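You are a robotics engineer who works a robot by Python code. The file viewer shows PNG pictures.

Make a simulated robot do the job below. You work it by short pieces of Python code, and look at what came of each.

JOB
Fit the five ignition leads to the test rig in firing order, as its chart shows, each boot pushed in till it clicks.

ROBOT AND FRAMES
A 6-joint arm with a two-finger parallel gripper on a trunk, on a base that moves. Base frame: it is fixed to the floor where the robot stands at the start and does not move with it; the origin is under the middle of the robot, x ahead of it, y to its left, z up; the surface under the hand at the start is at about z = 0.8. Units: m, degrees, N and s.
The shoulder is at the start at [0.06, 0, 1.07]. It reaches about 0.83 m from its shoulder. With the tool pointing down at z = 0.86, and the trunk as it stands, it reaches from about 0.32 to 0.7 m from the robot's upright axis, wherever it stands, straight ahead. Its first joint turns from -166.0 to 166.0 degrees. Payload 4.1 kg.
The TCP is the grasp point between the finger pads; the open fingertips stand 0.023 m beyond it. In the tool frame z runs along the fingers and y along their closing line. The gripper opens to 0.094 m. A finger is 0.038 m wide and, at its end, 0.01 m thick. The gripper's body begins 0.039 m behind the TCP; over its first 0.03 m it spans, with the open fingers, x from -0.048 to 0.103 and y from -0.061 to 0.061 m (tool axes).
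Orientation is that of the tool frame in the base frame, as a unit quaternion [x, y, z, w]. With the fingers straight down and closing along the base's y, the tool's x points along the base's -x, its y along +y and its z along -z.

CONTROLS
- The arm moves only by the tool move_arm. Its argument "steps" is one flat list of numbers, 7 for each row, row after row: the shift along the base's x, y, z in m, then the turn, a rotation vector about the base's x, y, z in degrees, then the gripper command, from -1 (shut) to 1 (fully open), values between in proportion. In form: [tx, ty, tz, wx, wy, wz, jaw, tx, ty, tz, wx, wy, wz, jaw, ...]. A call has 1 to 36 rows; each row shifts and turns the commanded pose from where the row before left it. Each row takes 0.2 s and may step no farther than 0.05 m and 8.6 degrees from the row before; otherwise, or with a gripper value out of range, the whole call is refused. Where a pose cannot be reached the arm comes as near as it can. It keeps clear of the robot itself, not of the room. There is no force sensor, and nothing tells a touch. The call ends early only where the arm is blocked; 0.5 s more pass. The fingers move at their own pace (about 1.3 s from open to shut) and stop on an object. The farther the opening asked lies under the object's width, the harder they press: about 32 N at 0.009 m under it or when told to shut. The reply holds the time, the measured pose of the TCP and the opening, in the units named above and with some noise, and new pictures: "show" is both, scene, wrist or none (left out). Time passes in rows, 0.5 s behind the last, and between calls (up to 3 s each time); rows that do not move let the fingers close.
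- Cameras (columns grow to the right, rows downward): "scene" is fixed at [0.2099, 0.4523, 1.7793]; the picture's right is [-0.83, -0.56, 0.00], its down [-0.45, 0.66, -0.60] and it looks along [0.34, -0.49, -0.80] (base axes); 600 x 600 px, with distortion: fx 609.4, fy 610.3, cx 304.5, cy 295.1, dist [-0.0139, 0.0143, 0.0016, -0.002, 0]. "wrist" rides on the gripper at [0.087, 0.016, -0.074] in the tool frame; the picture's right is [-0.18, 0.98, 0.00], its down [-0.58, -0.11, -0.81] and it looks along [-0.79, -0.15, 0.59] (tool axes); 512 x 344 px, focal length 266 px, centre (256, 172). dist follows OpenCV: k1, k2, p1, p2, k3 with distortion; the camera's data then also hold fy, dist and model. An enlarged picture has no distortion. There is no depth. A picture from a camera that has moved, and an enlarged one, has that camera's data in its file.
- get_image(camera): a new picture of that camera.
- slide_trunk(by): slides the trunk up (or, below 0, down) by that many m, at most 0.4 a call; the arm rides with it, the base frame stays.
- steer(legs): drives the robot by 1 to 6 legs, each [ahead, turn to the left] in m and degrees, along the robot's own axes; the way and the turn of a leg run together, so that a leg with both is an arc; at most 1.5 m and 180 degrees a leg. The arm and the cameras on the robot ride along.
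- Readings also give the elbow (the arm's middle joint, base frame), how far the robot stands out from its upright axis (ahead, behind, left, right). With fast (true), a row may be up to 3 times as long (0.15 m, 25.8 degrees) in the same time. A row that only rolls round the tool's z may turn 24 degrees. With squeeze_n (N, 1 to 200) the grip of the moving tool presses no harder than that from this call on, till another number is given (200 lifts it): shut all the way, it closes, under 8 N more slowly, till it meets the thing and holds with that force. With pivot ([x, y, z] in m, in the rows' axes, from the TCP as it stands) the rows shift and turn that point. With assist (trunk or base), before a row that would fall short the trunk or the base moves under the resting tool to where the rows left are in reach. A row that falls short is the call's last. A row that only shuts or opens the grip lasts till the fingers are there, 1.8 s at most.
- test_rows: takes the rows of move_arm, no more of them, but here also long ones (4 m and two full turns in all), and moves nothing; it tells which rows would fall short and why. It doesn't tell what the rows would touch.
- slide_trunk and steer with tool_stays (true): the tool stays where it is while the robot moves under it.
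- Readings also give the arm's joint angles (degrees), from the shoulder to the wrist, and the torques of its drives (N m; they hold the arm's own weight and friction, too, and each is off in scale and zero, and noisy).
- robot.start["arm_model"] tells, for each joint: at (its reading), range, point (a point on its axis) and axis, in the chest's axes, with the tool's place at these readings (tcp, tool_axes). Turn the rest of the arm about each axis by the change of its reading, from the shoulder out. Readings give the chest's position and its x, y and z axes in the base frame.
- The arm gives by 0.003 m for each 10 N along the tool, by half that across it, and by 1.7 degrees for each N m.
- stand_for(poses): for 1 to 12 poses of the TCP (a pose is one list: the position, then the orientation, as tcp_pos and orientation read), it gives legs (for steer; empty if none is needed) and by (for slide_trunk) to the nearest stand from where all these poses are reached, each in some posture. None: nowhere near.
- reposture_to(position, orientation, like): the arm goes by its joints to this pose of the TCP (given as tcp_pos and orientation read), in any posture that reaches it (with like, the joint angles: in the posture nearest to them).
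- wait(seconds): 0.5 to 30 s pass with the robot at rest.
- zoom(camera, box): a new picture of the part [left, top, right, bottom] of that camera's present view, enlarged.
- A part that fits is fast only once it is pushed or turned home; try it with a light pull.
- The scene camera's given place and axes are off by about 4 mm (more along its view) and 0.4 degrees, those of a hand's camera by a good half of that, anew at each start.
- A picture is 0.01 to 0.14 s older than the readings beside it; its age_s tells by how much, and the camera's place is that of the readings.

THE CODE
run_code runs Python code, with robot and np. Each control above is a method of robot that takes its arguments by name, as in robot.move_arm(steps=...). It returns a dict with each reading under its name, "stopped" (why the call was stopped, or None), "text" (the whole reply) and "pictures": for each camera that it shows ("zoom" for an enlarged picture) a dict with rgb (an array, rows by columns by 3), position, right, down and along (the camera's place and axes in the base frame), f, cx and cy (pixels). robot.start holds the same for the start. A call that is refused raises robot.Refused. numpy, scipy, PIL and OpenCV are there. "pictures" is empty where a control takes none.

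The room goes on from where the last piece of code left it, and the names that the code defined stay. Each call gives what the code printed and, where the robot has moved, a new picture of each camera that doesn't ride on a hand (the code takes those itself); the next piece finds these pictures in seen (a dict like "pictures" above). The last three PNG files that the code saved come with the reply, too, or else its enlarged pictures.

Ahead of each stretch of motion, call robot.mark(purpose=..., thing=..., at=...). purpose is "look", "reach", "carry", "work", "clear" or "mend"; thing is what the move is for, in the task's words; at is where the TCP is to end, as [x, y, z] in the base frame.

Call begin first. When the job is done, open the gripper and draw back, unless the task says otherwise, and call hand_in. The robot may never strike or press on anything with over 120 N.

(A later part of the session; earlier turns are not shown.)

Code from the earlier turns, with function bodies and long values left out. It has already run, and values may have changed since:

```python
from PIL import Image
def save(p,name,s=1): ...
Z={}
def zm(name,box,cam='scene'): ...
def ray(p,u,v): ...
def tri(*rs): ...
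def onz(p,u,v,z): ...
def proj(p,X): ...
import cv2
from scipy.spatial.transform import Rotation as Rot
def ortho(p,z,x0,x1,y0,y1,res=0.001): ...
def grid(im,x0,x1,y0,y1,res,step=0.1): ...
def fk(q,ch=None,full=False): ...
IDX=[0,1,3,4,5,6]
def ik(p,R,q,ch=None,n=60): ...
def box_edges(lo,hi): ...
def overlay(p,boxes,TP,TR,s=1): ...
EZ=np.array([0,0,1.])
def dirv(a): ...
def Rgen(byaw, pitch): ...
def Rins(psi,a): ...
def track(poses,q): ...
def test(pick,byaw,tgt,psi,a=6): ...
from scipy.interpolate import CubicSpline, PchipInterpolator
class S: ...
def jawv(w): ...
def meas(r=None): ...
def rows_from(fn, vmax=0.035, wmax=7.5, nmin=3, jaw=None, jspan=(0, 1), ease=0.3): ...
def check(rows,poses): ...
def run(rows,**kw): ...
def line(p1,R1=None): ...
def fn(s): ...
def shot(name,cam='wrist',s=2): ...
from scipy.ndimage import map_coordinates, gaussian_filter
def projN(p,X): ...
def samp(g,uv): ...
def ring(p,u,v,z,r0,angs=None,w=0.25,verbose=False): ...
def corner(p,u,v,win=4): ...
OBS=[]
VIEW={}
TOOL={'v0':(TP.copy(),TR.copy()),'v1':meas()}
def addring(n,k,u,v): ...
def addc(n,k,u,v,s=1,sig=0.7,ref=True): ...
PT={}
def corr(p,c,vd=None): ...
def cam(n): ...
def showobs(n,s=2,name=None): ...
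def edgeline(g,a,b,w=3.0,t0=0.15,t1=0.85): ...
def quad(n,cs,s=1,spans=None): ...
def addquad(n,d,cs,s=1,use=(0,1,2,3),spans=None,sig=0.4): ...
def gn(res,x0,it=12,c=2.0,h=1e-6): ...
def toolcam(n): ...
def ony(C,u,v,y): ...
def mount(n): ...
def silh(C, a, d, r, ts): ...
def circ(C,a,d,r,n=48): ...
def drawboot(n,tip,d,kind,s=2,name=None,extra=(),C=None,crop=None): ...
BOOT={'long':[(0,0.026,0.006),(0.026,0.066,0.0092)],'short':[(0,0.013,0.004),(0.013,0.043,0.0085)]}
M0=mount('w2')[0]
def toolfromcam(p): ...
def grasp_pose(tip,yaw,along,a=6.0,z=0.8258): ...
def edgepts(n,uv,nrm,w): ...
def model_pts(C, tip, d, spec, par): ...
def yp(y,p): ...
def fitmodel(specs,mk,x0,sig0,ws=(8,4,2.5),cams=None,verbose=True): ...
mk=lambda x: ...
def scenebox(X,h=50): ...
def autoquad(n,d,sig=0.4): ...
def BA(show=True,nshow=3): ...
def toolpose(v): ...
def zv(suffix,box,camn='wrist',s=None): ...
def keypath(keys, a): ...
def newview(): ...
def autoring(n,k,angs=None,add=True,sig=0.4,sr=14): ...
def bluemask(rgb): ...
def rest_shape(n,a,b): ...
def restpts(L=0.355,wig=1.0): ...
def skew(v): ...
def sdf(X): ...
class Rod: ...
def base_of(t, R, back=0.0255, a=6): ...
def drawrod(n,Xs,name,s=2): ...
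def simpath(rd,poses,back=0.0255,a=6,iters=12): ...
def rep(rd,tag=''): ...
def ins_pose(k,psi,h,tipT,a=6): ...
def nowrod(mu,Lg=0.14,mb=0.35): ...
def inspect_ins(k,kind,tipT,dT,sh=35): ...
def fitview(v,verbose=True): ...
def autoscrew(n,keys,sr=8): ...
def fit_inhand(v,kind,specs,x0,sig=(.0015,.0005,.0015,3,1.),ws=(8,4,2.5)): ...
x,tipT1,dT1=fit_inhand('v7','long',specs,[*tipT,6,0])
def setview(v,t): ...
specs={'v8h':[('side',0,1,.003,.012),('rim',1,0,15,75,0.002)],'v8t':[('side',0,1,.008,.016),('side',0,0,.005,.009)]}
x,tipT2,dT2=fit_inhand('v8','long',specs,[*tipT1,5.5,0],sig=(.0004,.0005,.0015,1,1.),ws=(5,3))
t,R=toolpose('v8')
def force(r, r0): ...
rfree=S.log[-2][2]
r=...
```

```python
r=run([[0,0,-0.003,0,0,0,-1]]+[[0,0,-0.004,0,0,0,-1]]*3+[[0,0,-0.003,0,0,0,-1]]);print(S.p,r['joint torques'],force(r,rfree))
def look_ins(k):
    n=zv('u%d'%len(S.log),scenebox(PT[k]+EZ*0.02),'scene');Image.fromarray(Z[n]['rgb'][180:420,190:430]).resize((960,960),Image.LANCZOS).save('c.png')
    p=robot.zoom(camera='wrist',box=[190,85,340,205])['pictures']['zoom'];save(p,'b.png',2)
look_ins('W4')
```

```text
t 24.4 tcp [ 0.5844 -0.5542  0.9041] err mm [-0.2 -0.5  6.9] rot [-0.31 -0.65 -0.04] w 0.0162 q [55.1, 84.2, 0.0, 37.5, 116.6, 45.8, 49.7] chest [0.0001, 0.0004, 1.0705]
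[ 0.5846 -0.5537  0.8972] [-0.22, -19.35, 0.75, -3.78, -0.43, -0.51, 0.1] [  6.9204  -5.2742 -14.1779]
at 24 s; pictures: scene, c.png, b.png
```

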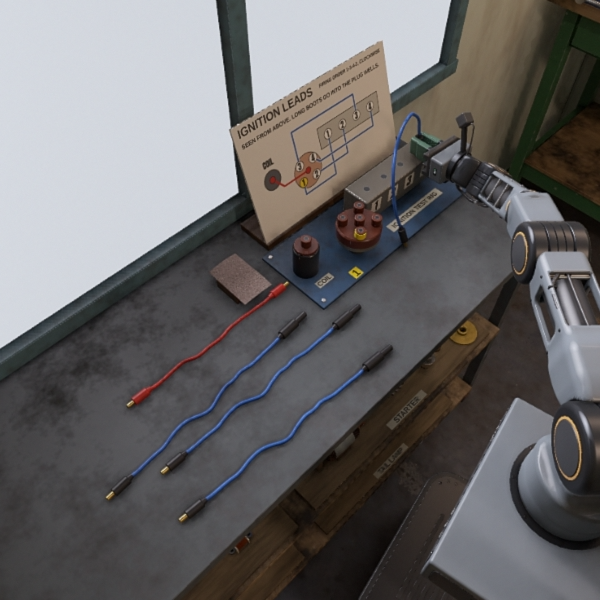

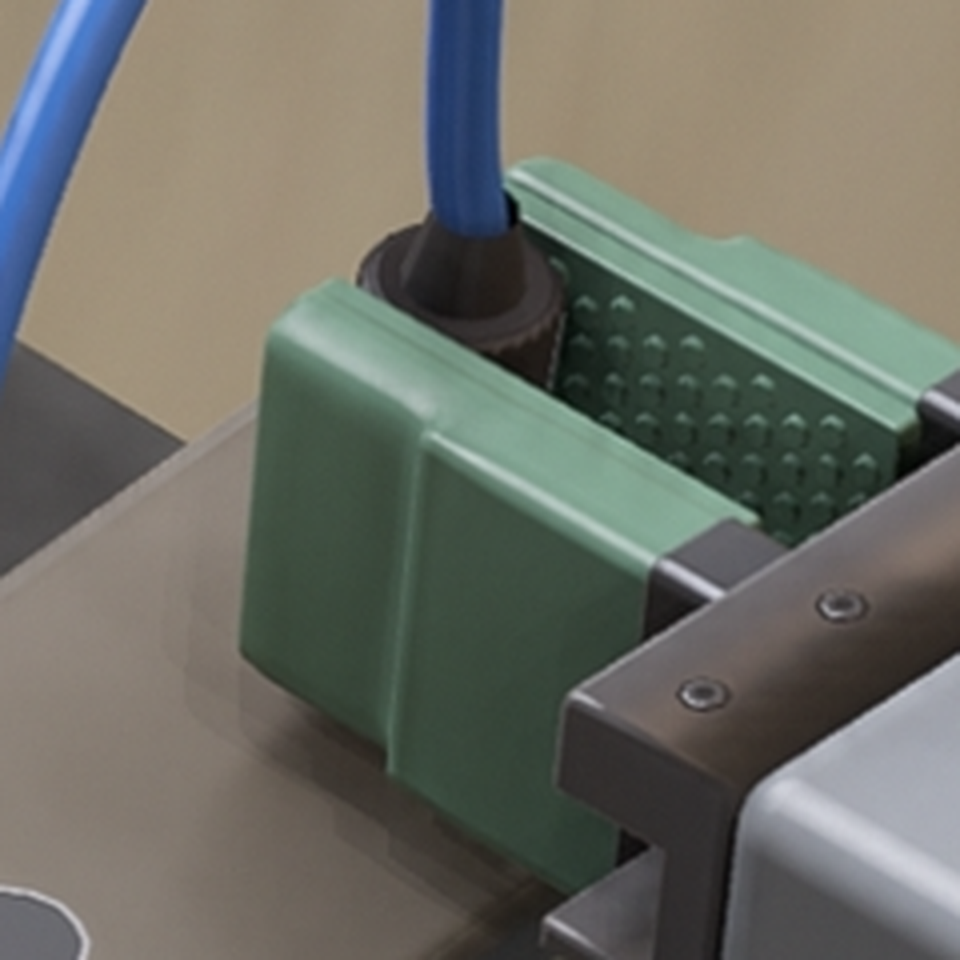

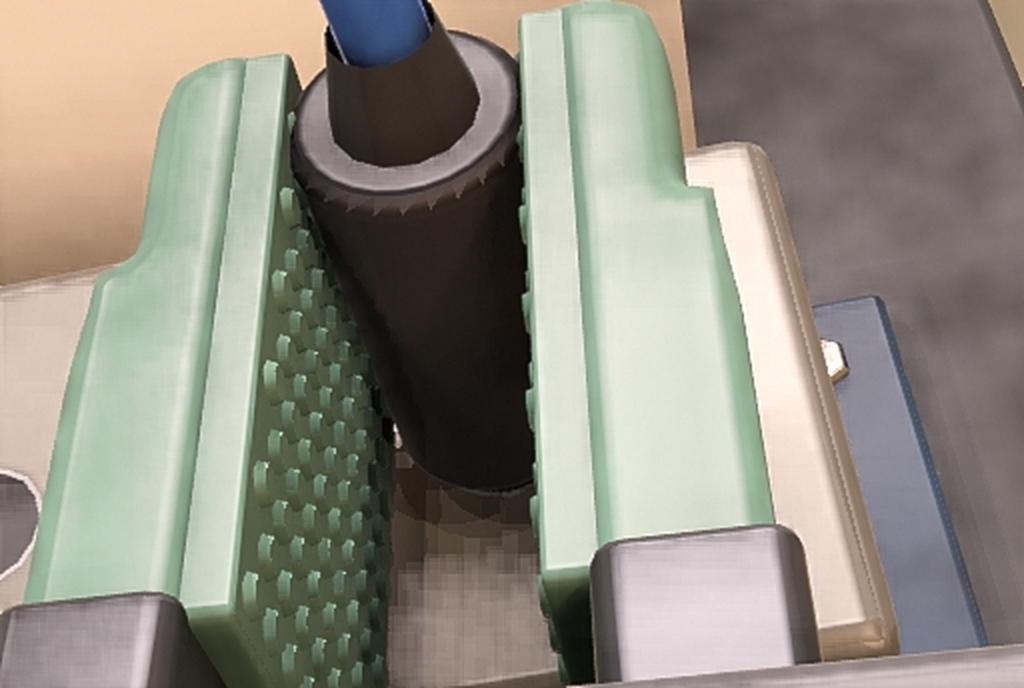

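```python
r=run([[0.0002,0,-0.003,0,0,0,-1],[0.0002,0,-0.003,0,0,0,-1],[0,0,-0.002,0,0,0,-1]]);print(S.p,r['joint torques'],force(r,rfree))
look_ins('W4')
```

```text
t 25.2 tcp [ 0.5848 -0.5543  0.8977] err mm [-0.2 -0.6  8.5] rot [-0.3  -0.65  0.12] w 0.0162 q [55.1, 85.4, 0.0, 36.0, 116.4, 45.6, 50.1] chest [-0.0017, -0.0003, 1.07]
[ 0.585  -0.5537  0.8892] [-0.81, -15.96, 0.9, -1.97, -0.83, -0.89, 0.07] [  7.7944  -5.0754 -18.6559]
at 25 s; pictures: scene, c.png, b.png
```

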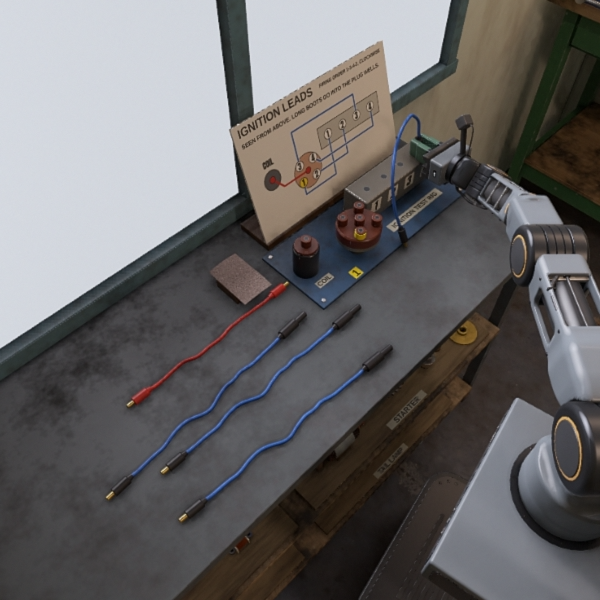

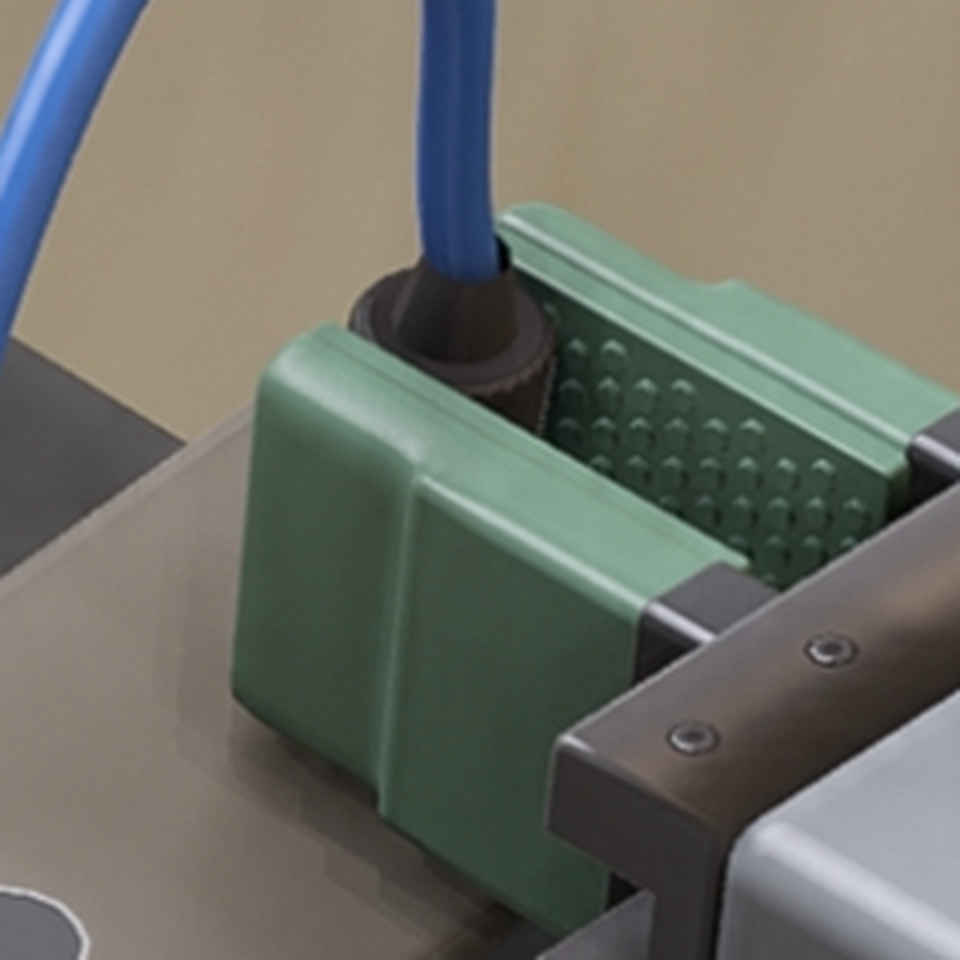

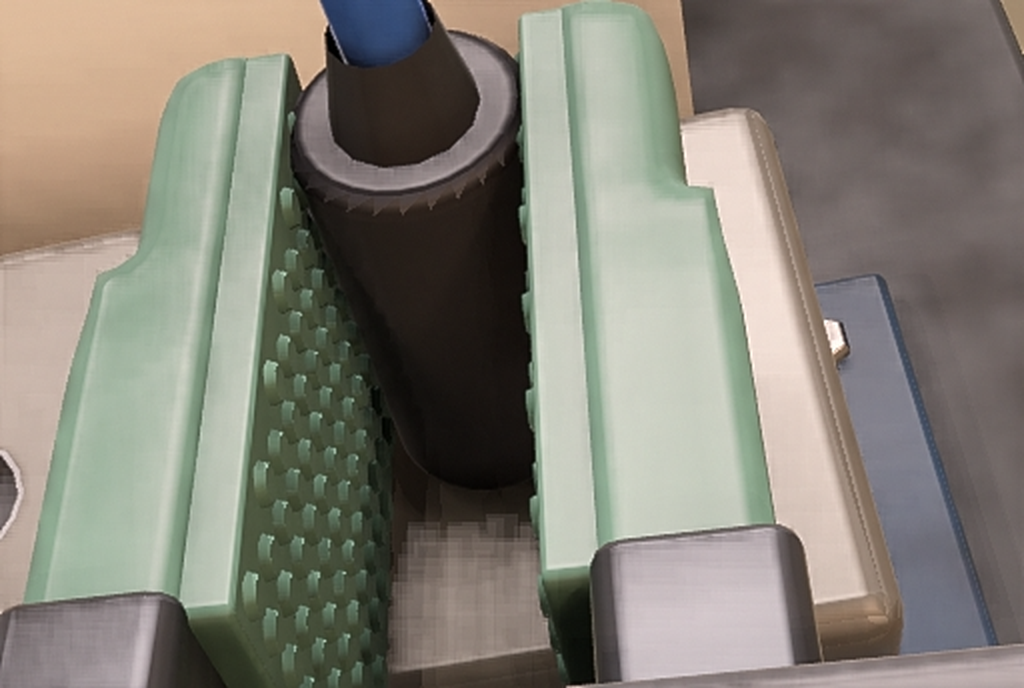

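```python
def screws_dz(n,ref_t,R,keys=('#c','#d')):
    # height of the hand from its screws in a scene zoom, xy taken as given
    C=cam(n);g=gaussian_filter(Z[n]['rgb'].astype(float).mean(2),0.7)
    th=np.linspace(0,2*np.pi,24,endpoint=False);D=np.outer(np.cos(th),R[:,1])+np.outer(np.sin(th),R[:,2]);best=[]
    E=[[projN(C,ref_t+R@PT[k]+D*r_) for r_ in (0.0019,0.0027,0.0034)] for k in keys]
    for du in np.arange(-8,8.1,.25):
        for dv in np.arange(-8,8.1,.25):
            sc=0
            for e in E:
                I=[samp(g,q+[du,dv]) for q in e];sc+=np.sqrt(np.abs(I[0]-I[1])).mean()-np.sqrt(np.abs(I[2]-I[1])).mean()
            best.append((sc,du,dv))
    sc,du,dv=max(best);uv=projN(C,ref_t+R@PT[keys[0]])+[du,dv+0.9];jz=(projN(C,ref_t+R@PT[keys[0]]+EZ*0.001)-projN(C,ref_t+R@PT[keys[0]]))
    return uv,ref_t[2]+0.001*(np.array([du,dv+0.9])@jz)/(jz@jz)
n=[k for k in Z if k.startswith('v8u')][-1];print(screws_dz(n,*meas()))
r=run([[0,0,-0.003,0,0,0,-1],[0,0,0,0,0,0,-1]]);print(S.p,r['joint torques'],force(r,rfree))
look_ins('W4');n=[k for k in Z if k.startswith('v8u')][-1];print(screws_dz(n,*meas()))
```

```text
(array([397.4155, 342.2331]), np.float64(0.9000326305165895))
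t 25.7 tcp [ 0.5848 -0.5544  0.8976] err mm [-0.2 -0.7 11.4] rot [-0.32 -0.81  0.12] w 0.0162 q [55.1, 85.9, 0.0, 35.1, 116.1, 45.6, 50.5] chest [-0.0037, 0.0012, 1.0704]
[ 0.585  -0.5537  0.8862] [-0.38, -12.6, 1.02, -0.15, -1.26, -1.66, 0.01] [  8.7727  -6.9265 -23.5427]
(array([397.8875, 342.6739]), np.float64(0.8999572538994559))
at 26 s; pictures: scene, c.png, b.png
```

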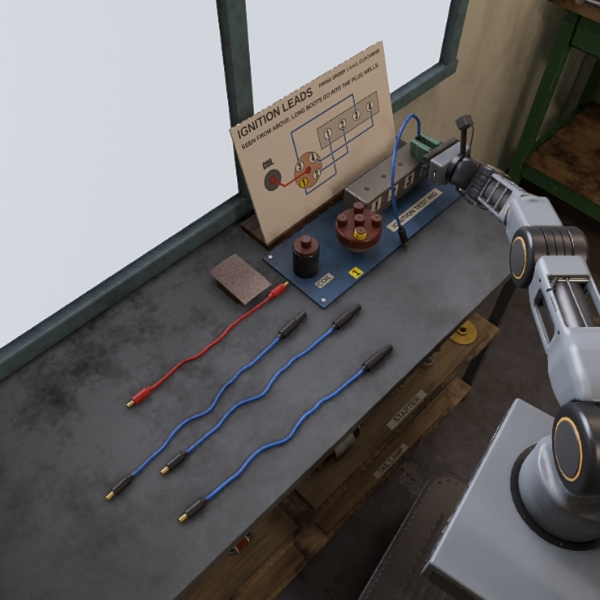

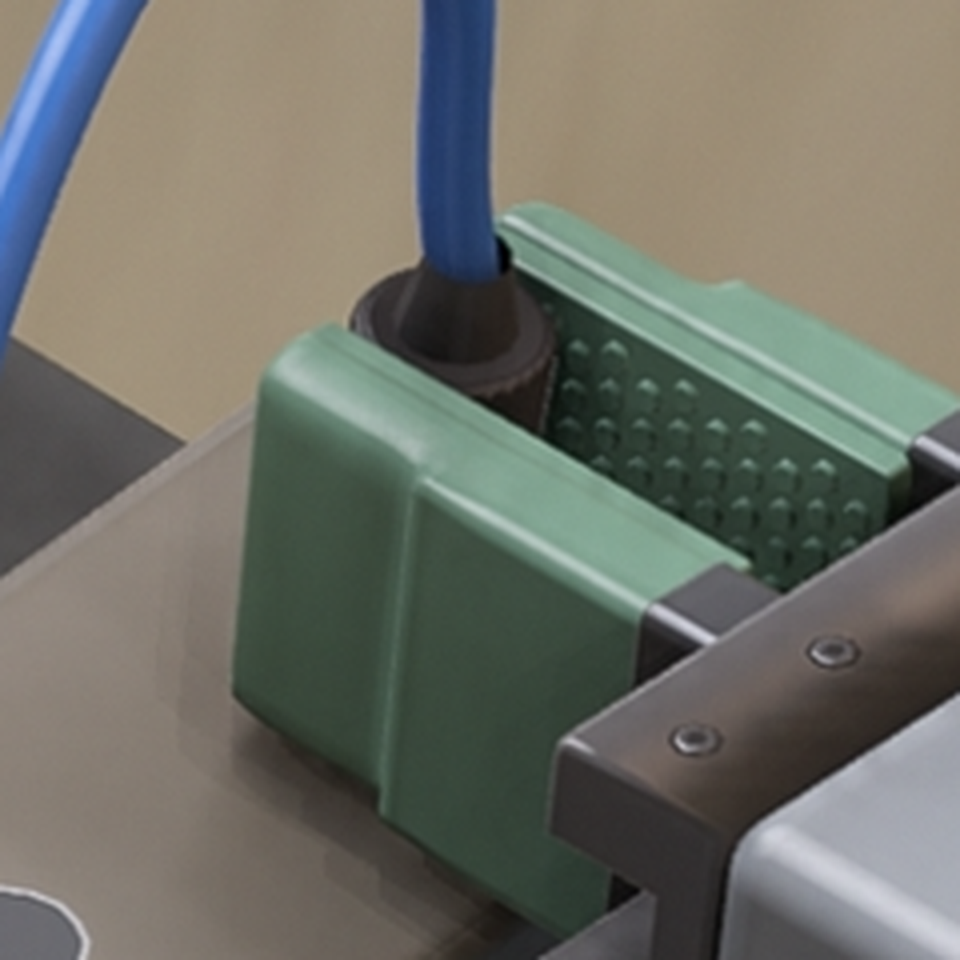

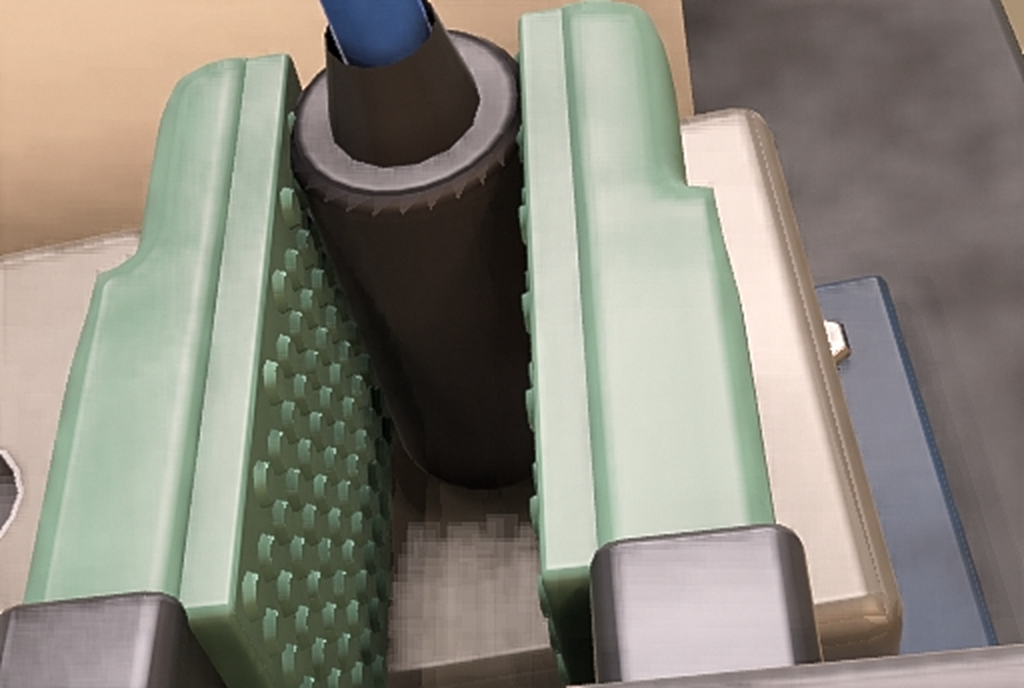

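```python
robot.mark(purpose='work',thing='light pull on the boot in plug well 4',at=[0.585,-0.554,0.903])
r=run([[-0.0003,0,0.007,0,0,0,-1],[0,0,0.006,0,0,0,-1],[0,0,0.004,0,0,0,-1]]);print(S.p,r['joint torques'],force(r,rfree))
look_ins('W4');n=[k for k in Z if k.startswith('v8u')][-1];print(screws_dz(n,*meas()))
zv('f',[350,170,450,270],'scene',2)
```

```text
t 26.5 tcp [ 0.5851 -0.5544  0.9003] err mm [ 0.4 -0.7 -2.9] rot [-0.04  0.22 -0.37] w 0.0162 q [55.0, 83.7, 0.0, 38.4, 116.4, 45.1, 49.7] chest [0.0006, -0.0015, 1.0697]
[ 0.5847 -0.5537  0.9032] [-1.61, -35.15, 0.43, -10.43, 1.45, 2.03, 0.22] [0.5244 3.8297 8.1005]
(array([394.7698, 338.3614]), np.float64(0.9005564921626196))
at 27 s; pictures: scene, c.png, b.png, v8f.png
```

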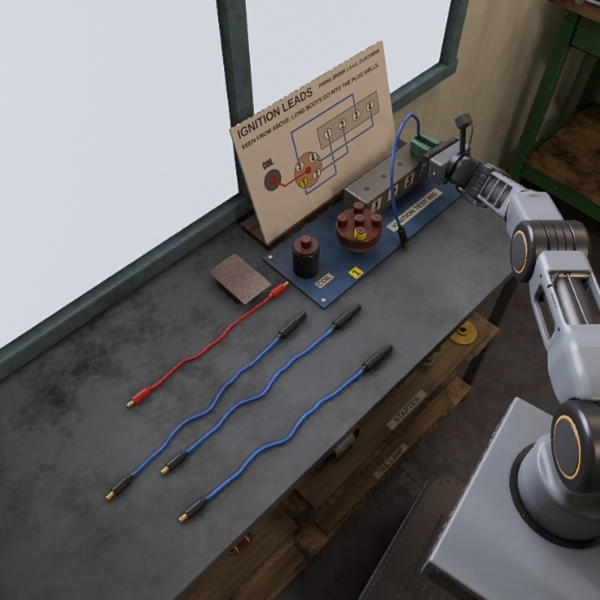

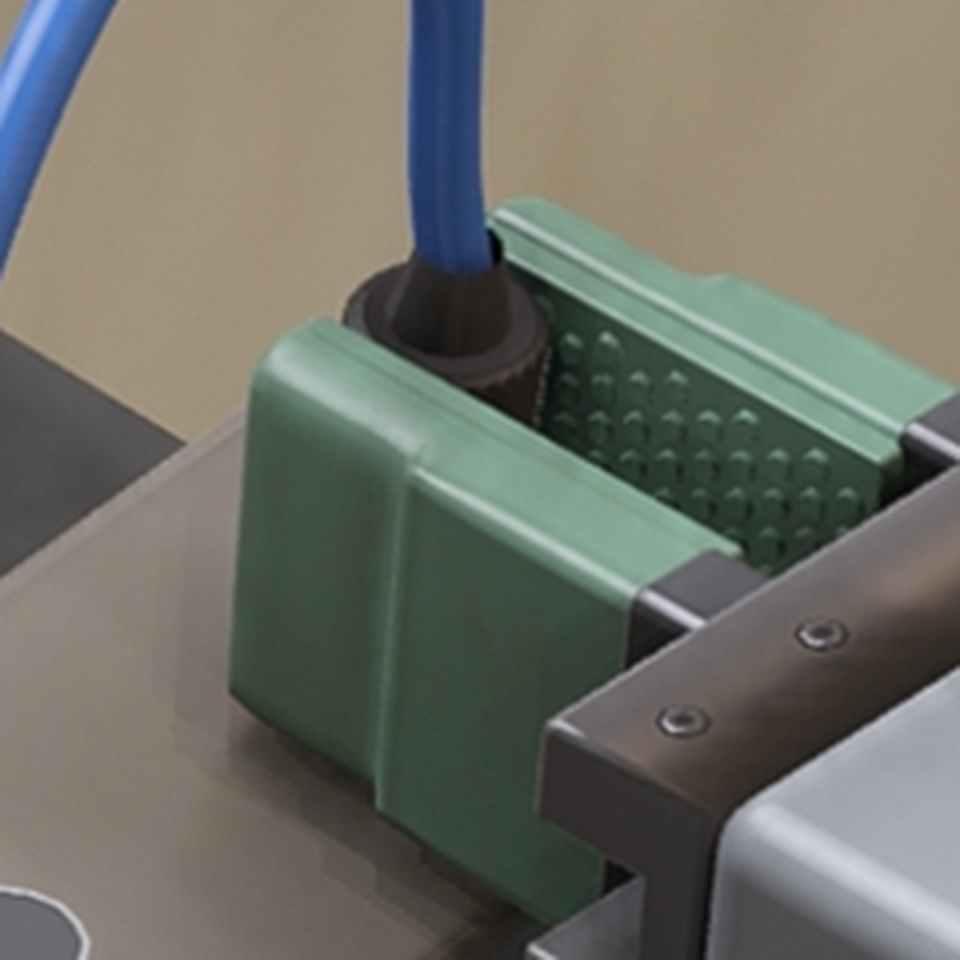

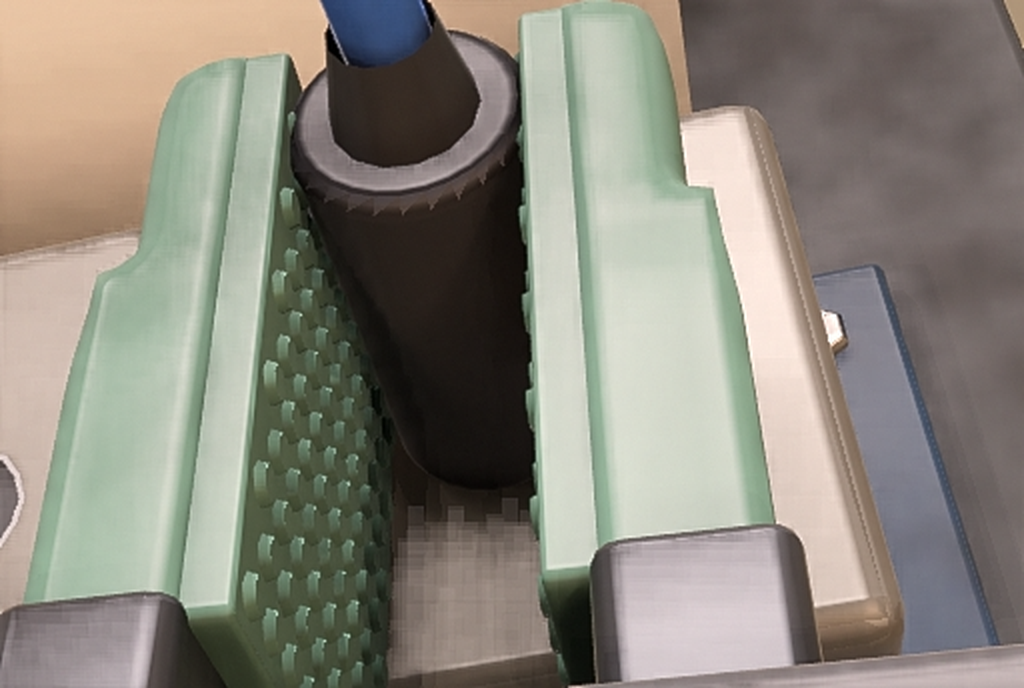

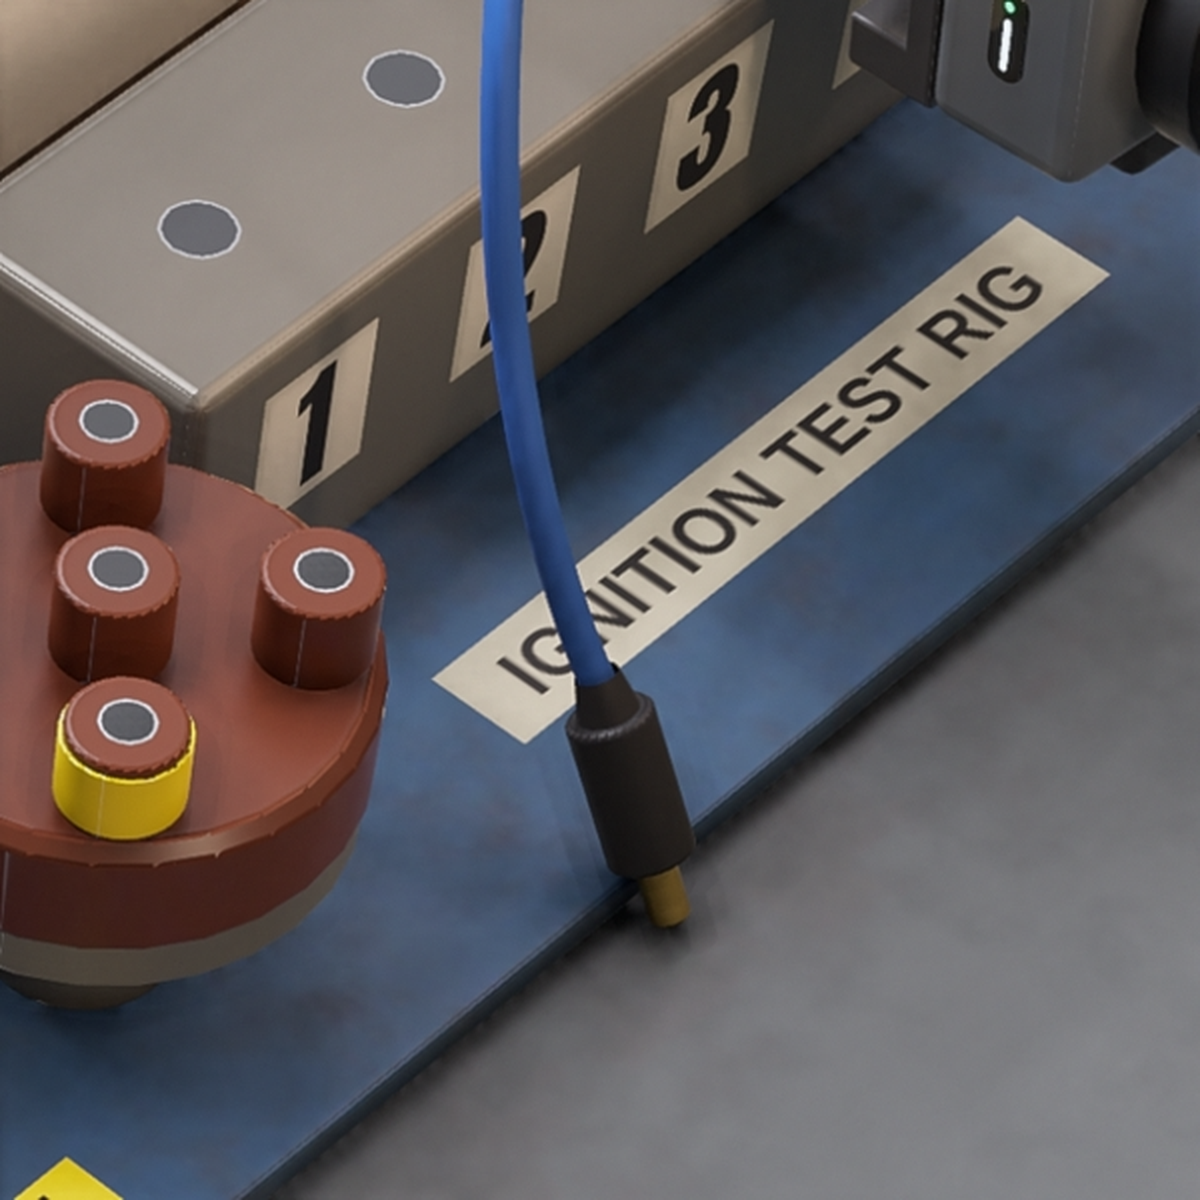

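```python
C=cam('v8f');tip=onz(C,671/2,913/2,0.8015);o,d=ray(C,597/2,673/2)
b=(o-tip)@d;disc=b*b-((o-tip)@(o-tip)-0.051**2)
for sg in (1,-1):
    c=o+d*(-b+sg*np.sqrt(max(disc,0)));dd=(tip-c)/0.051;print(tip,c,dd,'az',np.degrees(np.arctan2(dd[1],dd[0])),'dip',np.degrees(np.arcsin(-dd[2])))
specs={'v8f':[('side',0,0,.002,.009),('side',0,1,.002,.009),('rim',0,0,-70,70),('side',1,0,.017,.04),('side',1,1,.017,.04),('rim',1,0,-70,70,0.0015),('rim',1,1,110,135,0.0015),('rim',1,1,-135,-110,0.0015)]}
c=o+d*(-b-np.sqrt(max(disc,0)));dd=(tip-c)/0.051
def unit(v): return v/np.linalg.norm(v)
mk=lambda x:(x[:3],unit(np.r_[x[3:5],-1]),[(0,x[5],x[6]),(x[5],x[5]+x[8],x[7])])
x=fitmodel(specs,mk,[*tip,*(dd[:2]/-dd[2]),0.013,0.004,0.0085,0.03],[.003,.003,.0003,.1,.1,.001,.001,.001,.001],ws=(5,3,2))
BOOT['tmp']=mk(x)[2];drawboot('v8f',*mk(x)[:2],'tmp',5,'a.png',crop=(230,300,410,490))
```

```text
[ 0.5088 -0.3668  0.8015] [ 0.5447 -0.4019  0.8105] [-0.7042  0.6878 -0.1763] az 135.67676591653043 dip 10.153779315987558
[ 0.5088 -0.3668  0.8015] [ 0.5322 -0.3699  0.8467] [-0.4575  0.06   -0.8872] az 172.52954291846171 dip 62.51902459017064
fit [ 0.5076 -0.3661  0.8015 -0.5297  0.035   0.0132  0.0032  0.0079  0.0329] med|res| 0.61 sd [0.0002 0.0003 0.0003 0.0398 0.0415 0.0006 0.0001 0.0001 0.0003]
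at 27 s; pictures: a.png
```

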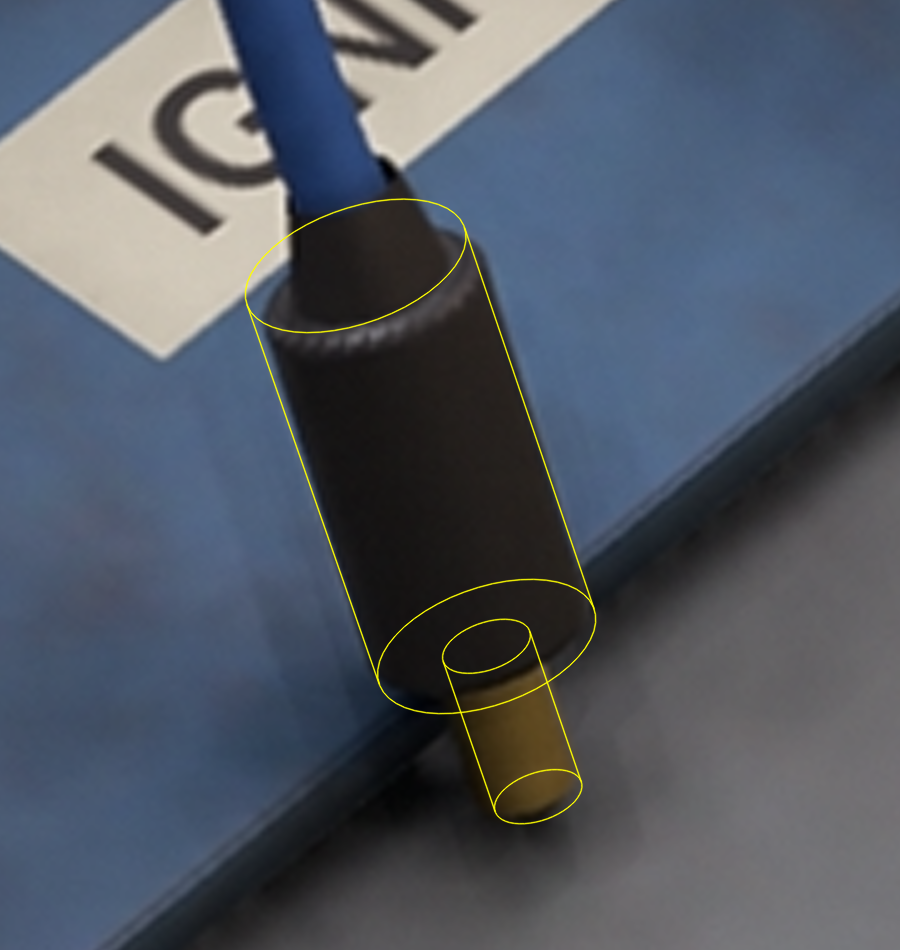

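```python
tipC=onz(cam('t3'),73,383,0.808)
specs={'t3':[('side',0,0,.002,.009),('side',0,1,.002,.009),('rim',0,0,110,135),('rim',0,0,-135,-110),('rim',0,0,150,210,0.0005),('side',1,0,.017,.04),('side',1,1,.017,.04),('rim',1,0,100,125,0.001),('rim',1,0,-125,-100,0.001),('rim',1,1,-80,-55,0.0015),('rim',1,1,55,80,0.0015)]}
mk=lambda x:(np.r_[x[:2],0.8+x[5]],dirv(x[2]),[(0,x[3],x[4]),(x[3],x[3]+x[6],x[5])])
x=fitmodel(specs,mk,[*tipC[:2],82,0.013,0.004,0.008,0.03],[.003,.003,2,.002,.001,.001,.002],ws=(5,3,2))
BOOT['tmp']=mk(x)[2];drawboot('t3',*mk(x)[:2],'tmp',5,'a.png',crop=(50,215,250,405))
```

```text
fit [ 0.641   0.3734 84.0205  0.0123  0.0033  0.008   0.0316] med|res| 0.38 sd [0.0001 0.0001 0.1455 0.0001 0.     0.0001 0.0001]
at 27 s; pictures: a.png
```

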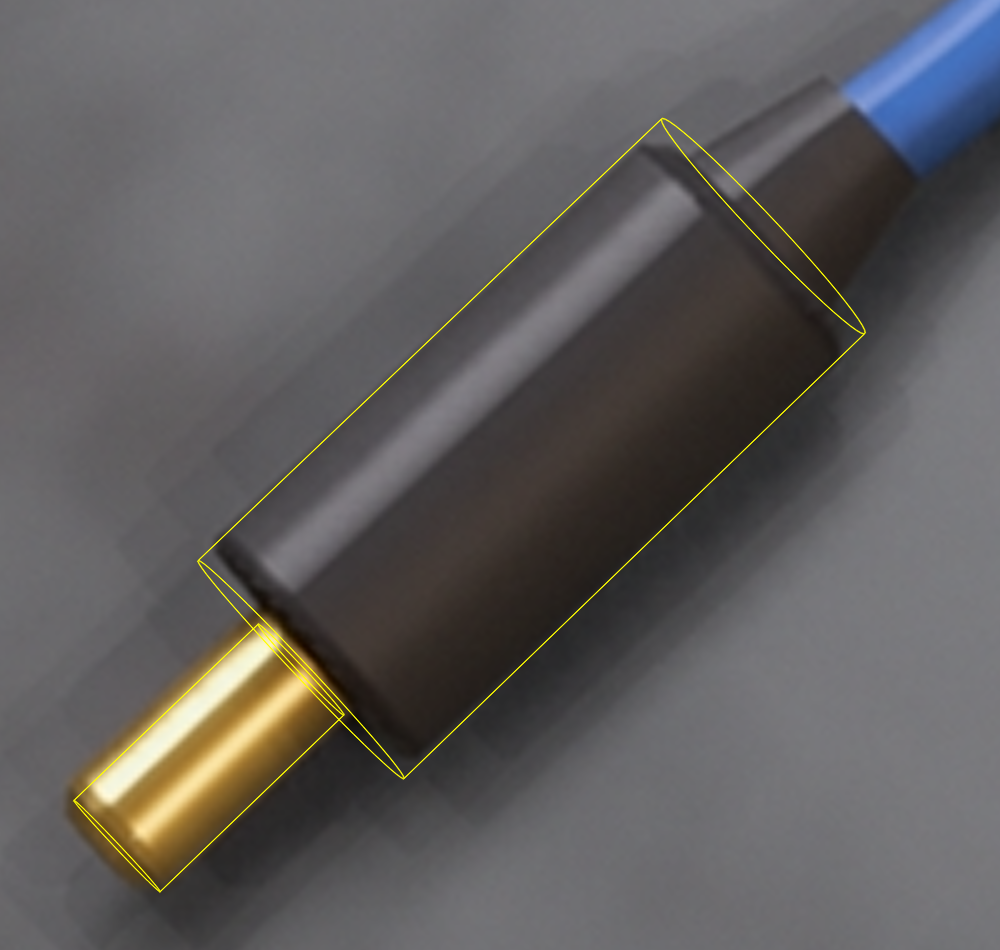

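```python
BOOT['short']=[(0,0.014,0.00375),(0.014,0.044,0.008)];BOOT['long']=[(0,0.0275,0.006),(0.0275,0.0675,0.0094)]
o,d=ray(toolcam('g1') if False else cam('g1'),283/2,312/2);t,R=toolpose('v0');o=R.T@(o-t);d=R.T@d;print('bulge corner',o+d*(-0.048-o[0])/d[0])
def dTa(a): return np.array([-np.cos(np.radians(a)),0,np.sin(np.radians(a))])
def hold(a,zt,along): return np.array([0,0,zt])+dTa(a)*along
def grasp3(tip,d,psi,a=12,zt=0.012,along=0.039):
    # tool pose for a boot with tip direction d, fingers heading about psi
    f=dirv(psi);f=unit(f-d*(f@d));ar=np.radians(a)
    z=f*np.cos(ar)+d*np.sin(ar);x=-d*np.cos(ar)+f*np.sin(ar);R=np.array([x,np.cross(z,x),z]).T
    return np.array(tip)-R@hold(a,zt,along),R
def posepath(keys):
    # keys: list of (p,R); smooth spline from the present command
    keys=[(S.p.copy(),S.R.copy())]+[(np.array(p,float),R) for p,R in keys]
    Rm=keys[len(keys)//2][1];K=np.array([np.r_[p,Rot.from_matrix(R@Rm.T).as_rotvec()] for p,R in keys])
    d=np.r_[0,np.cumsum([max(np.linalg.norm((b-a)[:3])/0.035,np.degrees(np.linalg.norm((b-a)[3:]))/7.5,1e-3) for a,b in zip(K[:-1],K[1:])])];d/=d[-1]
    sp=PchipInterpolator(d,K) if len(K)>2 else (lambda s:K[0]+(K[1]-K[0])*s)
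    return lambda s:(lambda k:(k[:3],Rot.from_rotvec(k[3:]).as_matrix()@Rm))(sp(s))
tipS=np.array([0.508,-0.3665,0.8015]);dS=unit(np.array([-0.52,0.05,-1]))
g,Rg=grasp3(tipS,dS,-11);print(g,Rg[:,2])
pre=g-Rg[:,2]*0.055
robot.mark(purpose='clear',thing='long boot in plug well 4',at=[0.52,-0.535,0.91])
r=run([[0,0,-0.002,0,0,0,jawv(0.04)],[0,0,0,0,0,0,jawv(0.04)]])
k1=S.p-S.R[:,2]*0.06
rows,poses=rows_from(posepath([(k1,S.R),([0.465,-0.46,0.90],Rins(-13,22)),(pre,Rg)]),vmax=0.03,jaw=jawv(0.042));Q=check(rows,poses)
robot.mark(purpose='reach',thing='short boot of the lead from well 4',at=[float(x) for x in g])
r=run(rows);v=newview();save(Z[v],'a.png',2);zv('s',[340,130,500,290],'scene',2)
```

```text
bulge corner [-0.048   0.0122 -0.0454]
[ 0.517  -0.3661  0.8437] [ 0.752  -0.1786 -0.6345]
t 27.2 tcp [ 0.5869 -0.5539  0.9024] err mm [ 2.2 -0.2  1.2] rot [-0.05 -0.1   0.27] w 0.0402 q [55.0, 84.3, 0.0, 37.1, 115.8, 45.5, 50.5] chest [0.0002, -0.001, 1.0702]
rows 13 end q [ 49.  43.   0. 109. 120.  31.  28.] margins [103.  35.  38.  42.  59. 123.] maxstep 10.0 ikerr 0.0
t 30.4 tcp [ 0.4752 -0.3552  0.8777] err mm [-0.4  1.1 -0.9] rot [-0.05  0.08 -0.29] w 0.0414 q [48.9, 43.4, 0.0, 108.7, 120.4, 31.1, 27.7] chest [-0.0004, -0.0006, 1.0701]
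v9 tool [ 0.4754 -0.3566  0.879 ] cam-cmd [-1.4 -2.2  1.5] [-0.04  0.01 -0.27]
at 30 s; pictures: scene, a.png, v9s.png
```

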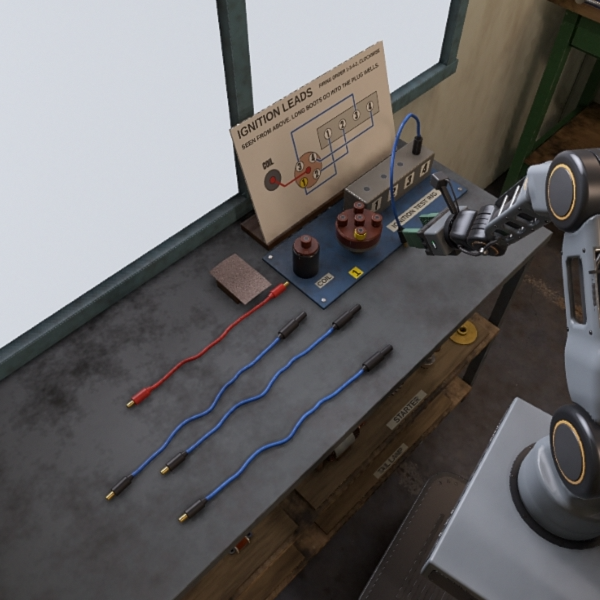

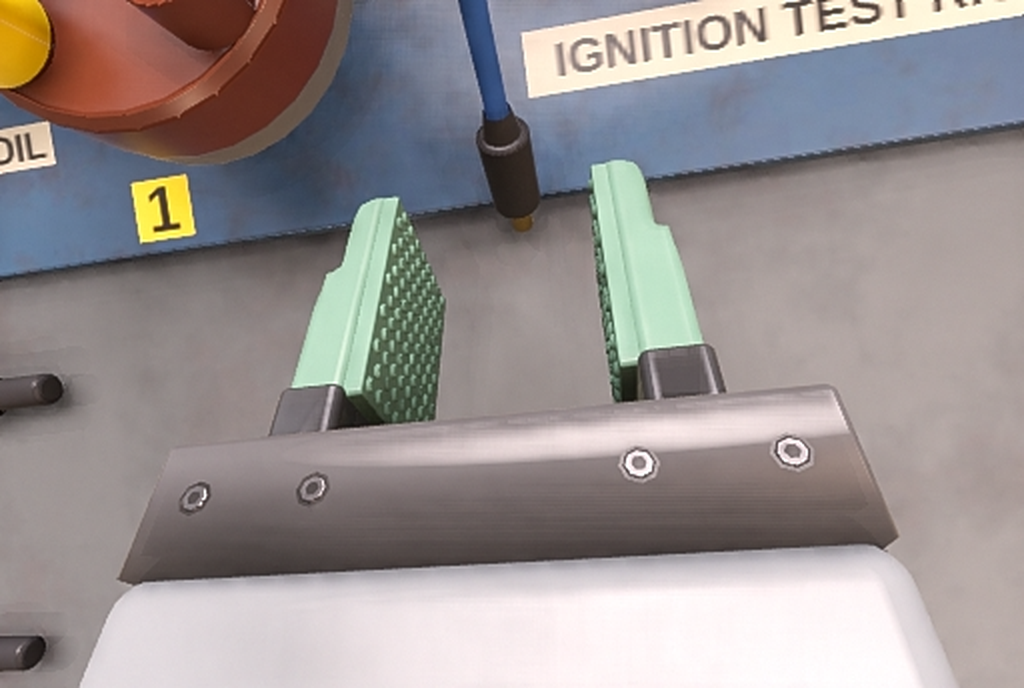

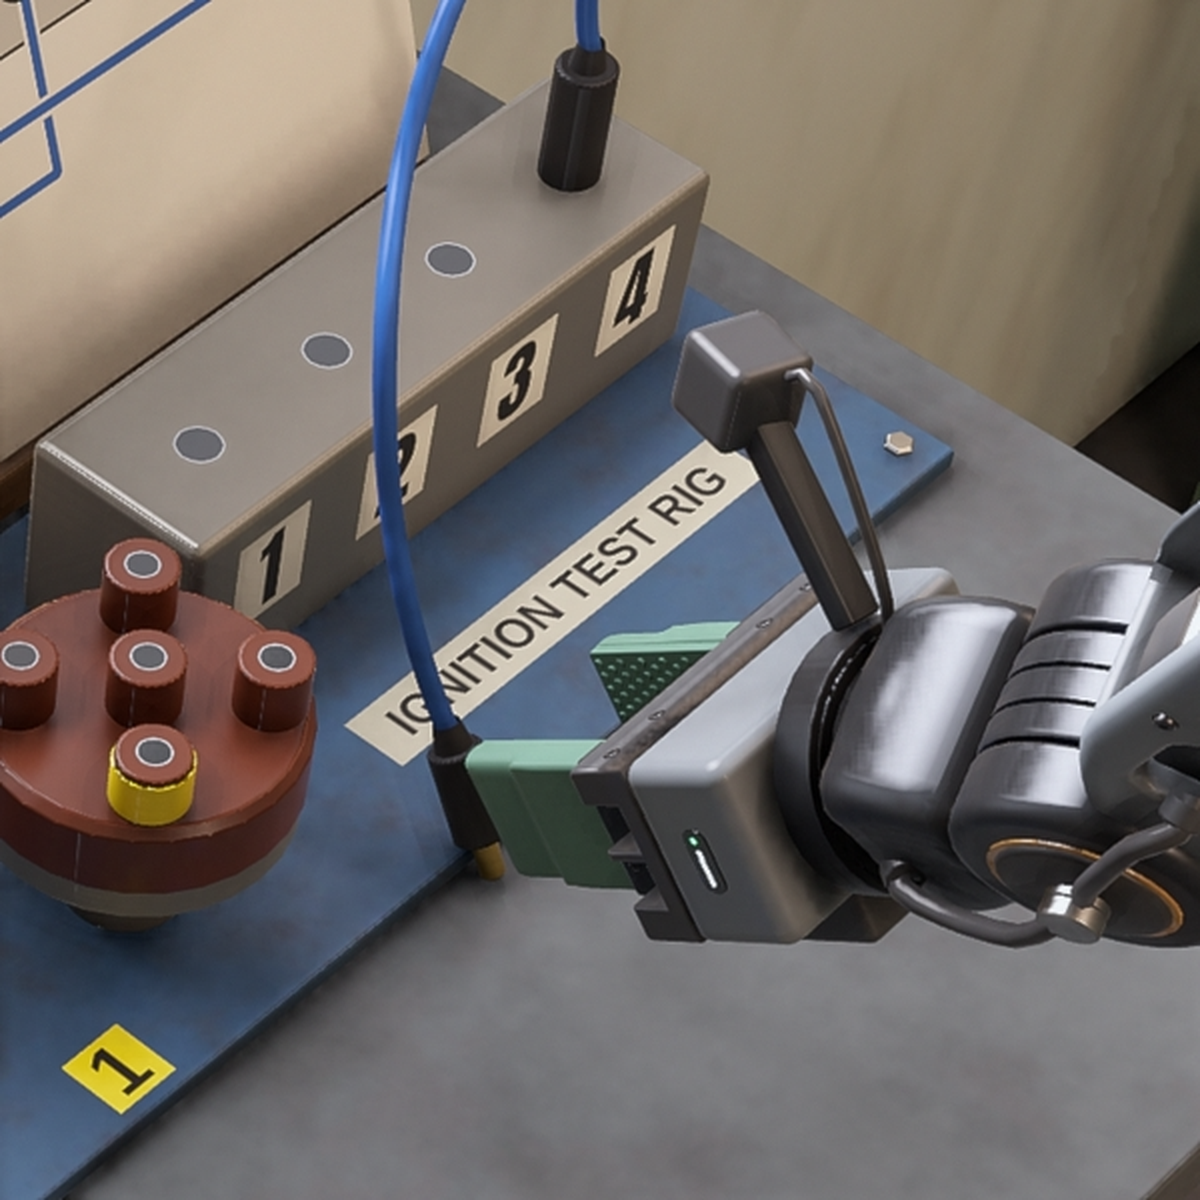

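```python
zv('h',[200,30,320,125]);zv('t',[375,190,475,290],'scene')
zv('l',[250,0,400,100]);
for k,(u,v_) in {'LR_0':(529,98),'LR_3':(521,32)}.items():
    uv=projN(cam('v9l'),PT[k]);c=corner(Z['v9l'],*uv,win=8);g_=cv2.cvtColor(Z['v9l']['rgb'],cv2.COLOR_RGB2GRAY)
    c=cv2.cornerSubPix(g_,np.array([[uv-.5]],np.float32),(9,9),(-1,-1),(3,50,0.01))[0,0]+.5;print(k,uv,c);OBS.append(('v9l',k,c,0.7))
autoscrew('v9t',['#b','#c','#d'])
fitview('v9')
def fitfree(specs,tip,d,kind='short',ws=(8,4,2.5),sig=(.003,.003,.002,.1,.1)):
    e1=unit(np.cross(d,[0.3,0.5,0.81]));e2=np.cross(d,e1)
    mk=lambda x:(x[:3],unit(d+x[3]*e1+x[4]*e2),BOOT[kind]);x=fitmodel(specs,mk,[*tip,0,0],sig,ws);tp,dd=mk(x)[:2]
    print('tip',tp,'dir',dd,'az',np.degrees(np.arctan2(dd[1],dd[0])).round(1),'dip',np.degrees(np.arcsin(-dd[2])).round(1));return tp,dd
body=[('side',1,0,.018,.04),('side',1,1,.018,.04),('rim',1,0,-75,-35,0.0015),('rim',1,0,35,75,0.0015),('rim',1,1,100,125,0.0015),('rim',1,1,-125,-100,0.0015)]
tipS,dS=fitfree({'v9h':body+[('rim',0,0,-70,70,0.0007)],'v8f':body+[('rim',0,0,-70,70,0.0007)]},tipS,dS)
drawboot('v9h',tipS,dS,'short',2,'a.png');drawboot('v8f',tipS,dS,'short',4,'b.png',crop=(230,300,410,490))
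t,R=toolpose('v9');Image.fromarray(overlay(cam('v9t'),[((-.0255,-.05,-.056),(.0255,.05,-.039)),((-.048,-.02,-.1),(-.025,.02,-.056))],t,R,2)).save('c.png')
```

```text
LR_0 [ 50.7623 162.119 ] [ 50.1008 167.2537]
LR_3 [36.8087 49.0637] [36.1832 56.8475]
#b 1.98 -2.0 -3.5 [402.5479 138.2619]
#c 2.54 -1.75 -3.5 [316.6375 212.1306]
#d 2.56 -2.0 -3.5 [280.0306 243.1294]
view v9 [ 0.92 -0.44  0.62] [-0.01  0.01 -0.01] res [ 0.1  1.7  0.1 -1.4  0.4  0.2  0.1  0.1  0.3  0.1] true-cmd [ 0.76 -0.73  1.08]
fit [ 0.5078 -0.3651  0.8022 -0.0001 -0.025 ] med|res| 0.71 sd [0.0001 0.0001 0.0001 0.0033 0.0024]
tip [ 0.5078 -0.3651  0.8022] dir [-0.4646  0.0687 -0.8828] az 171.6 dip 62.0
at 30 s; pictures: a.png, b.png, c.png
```

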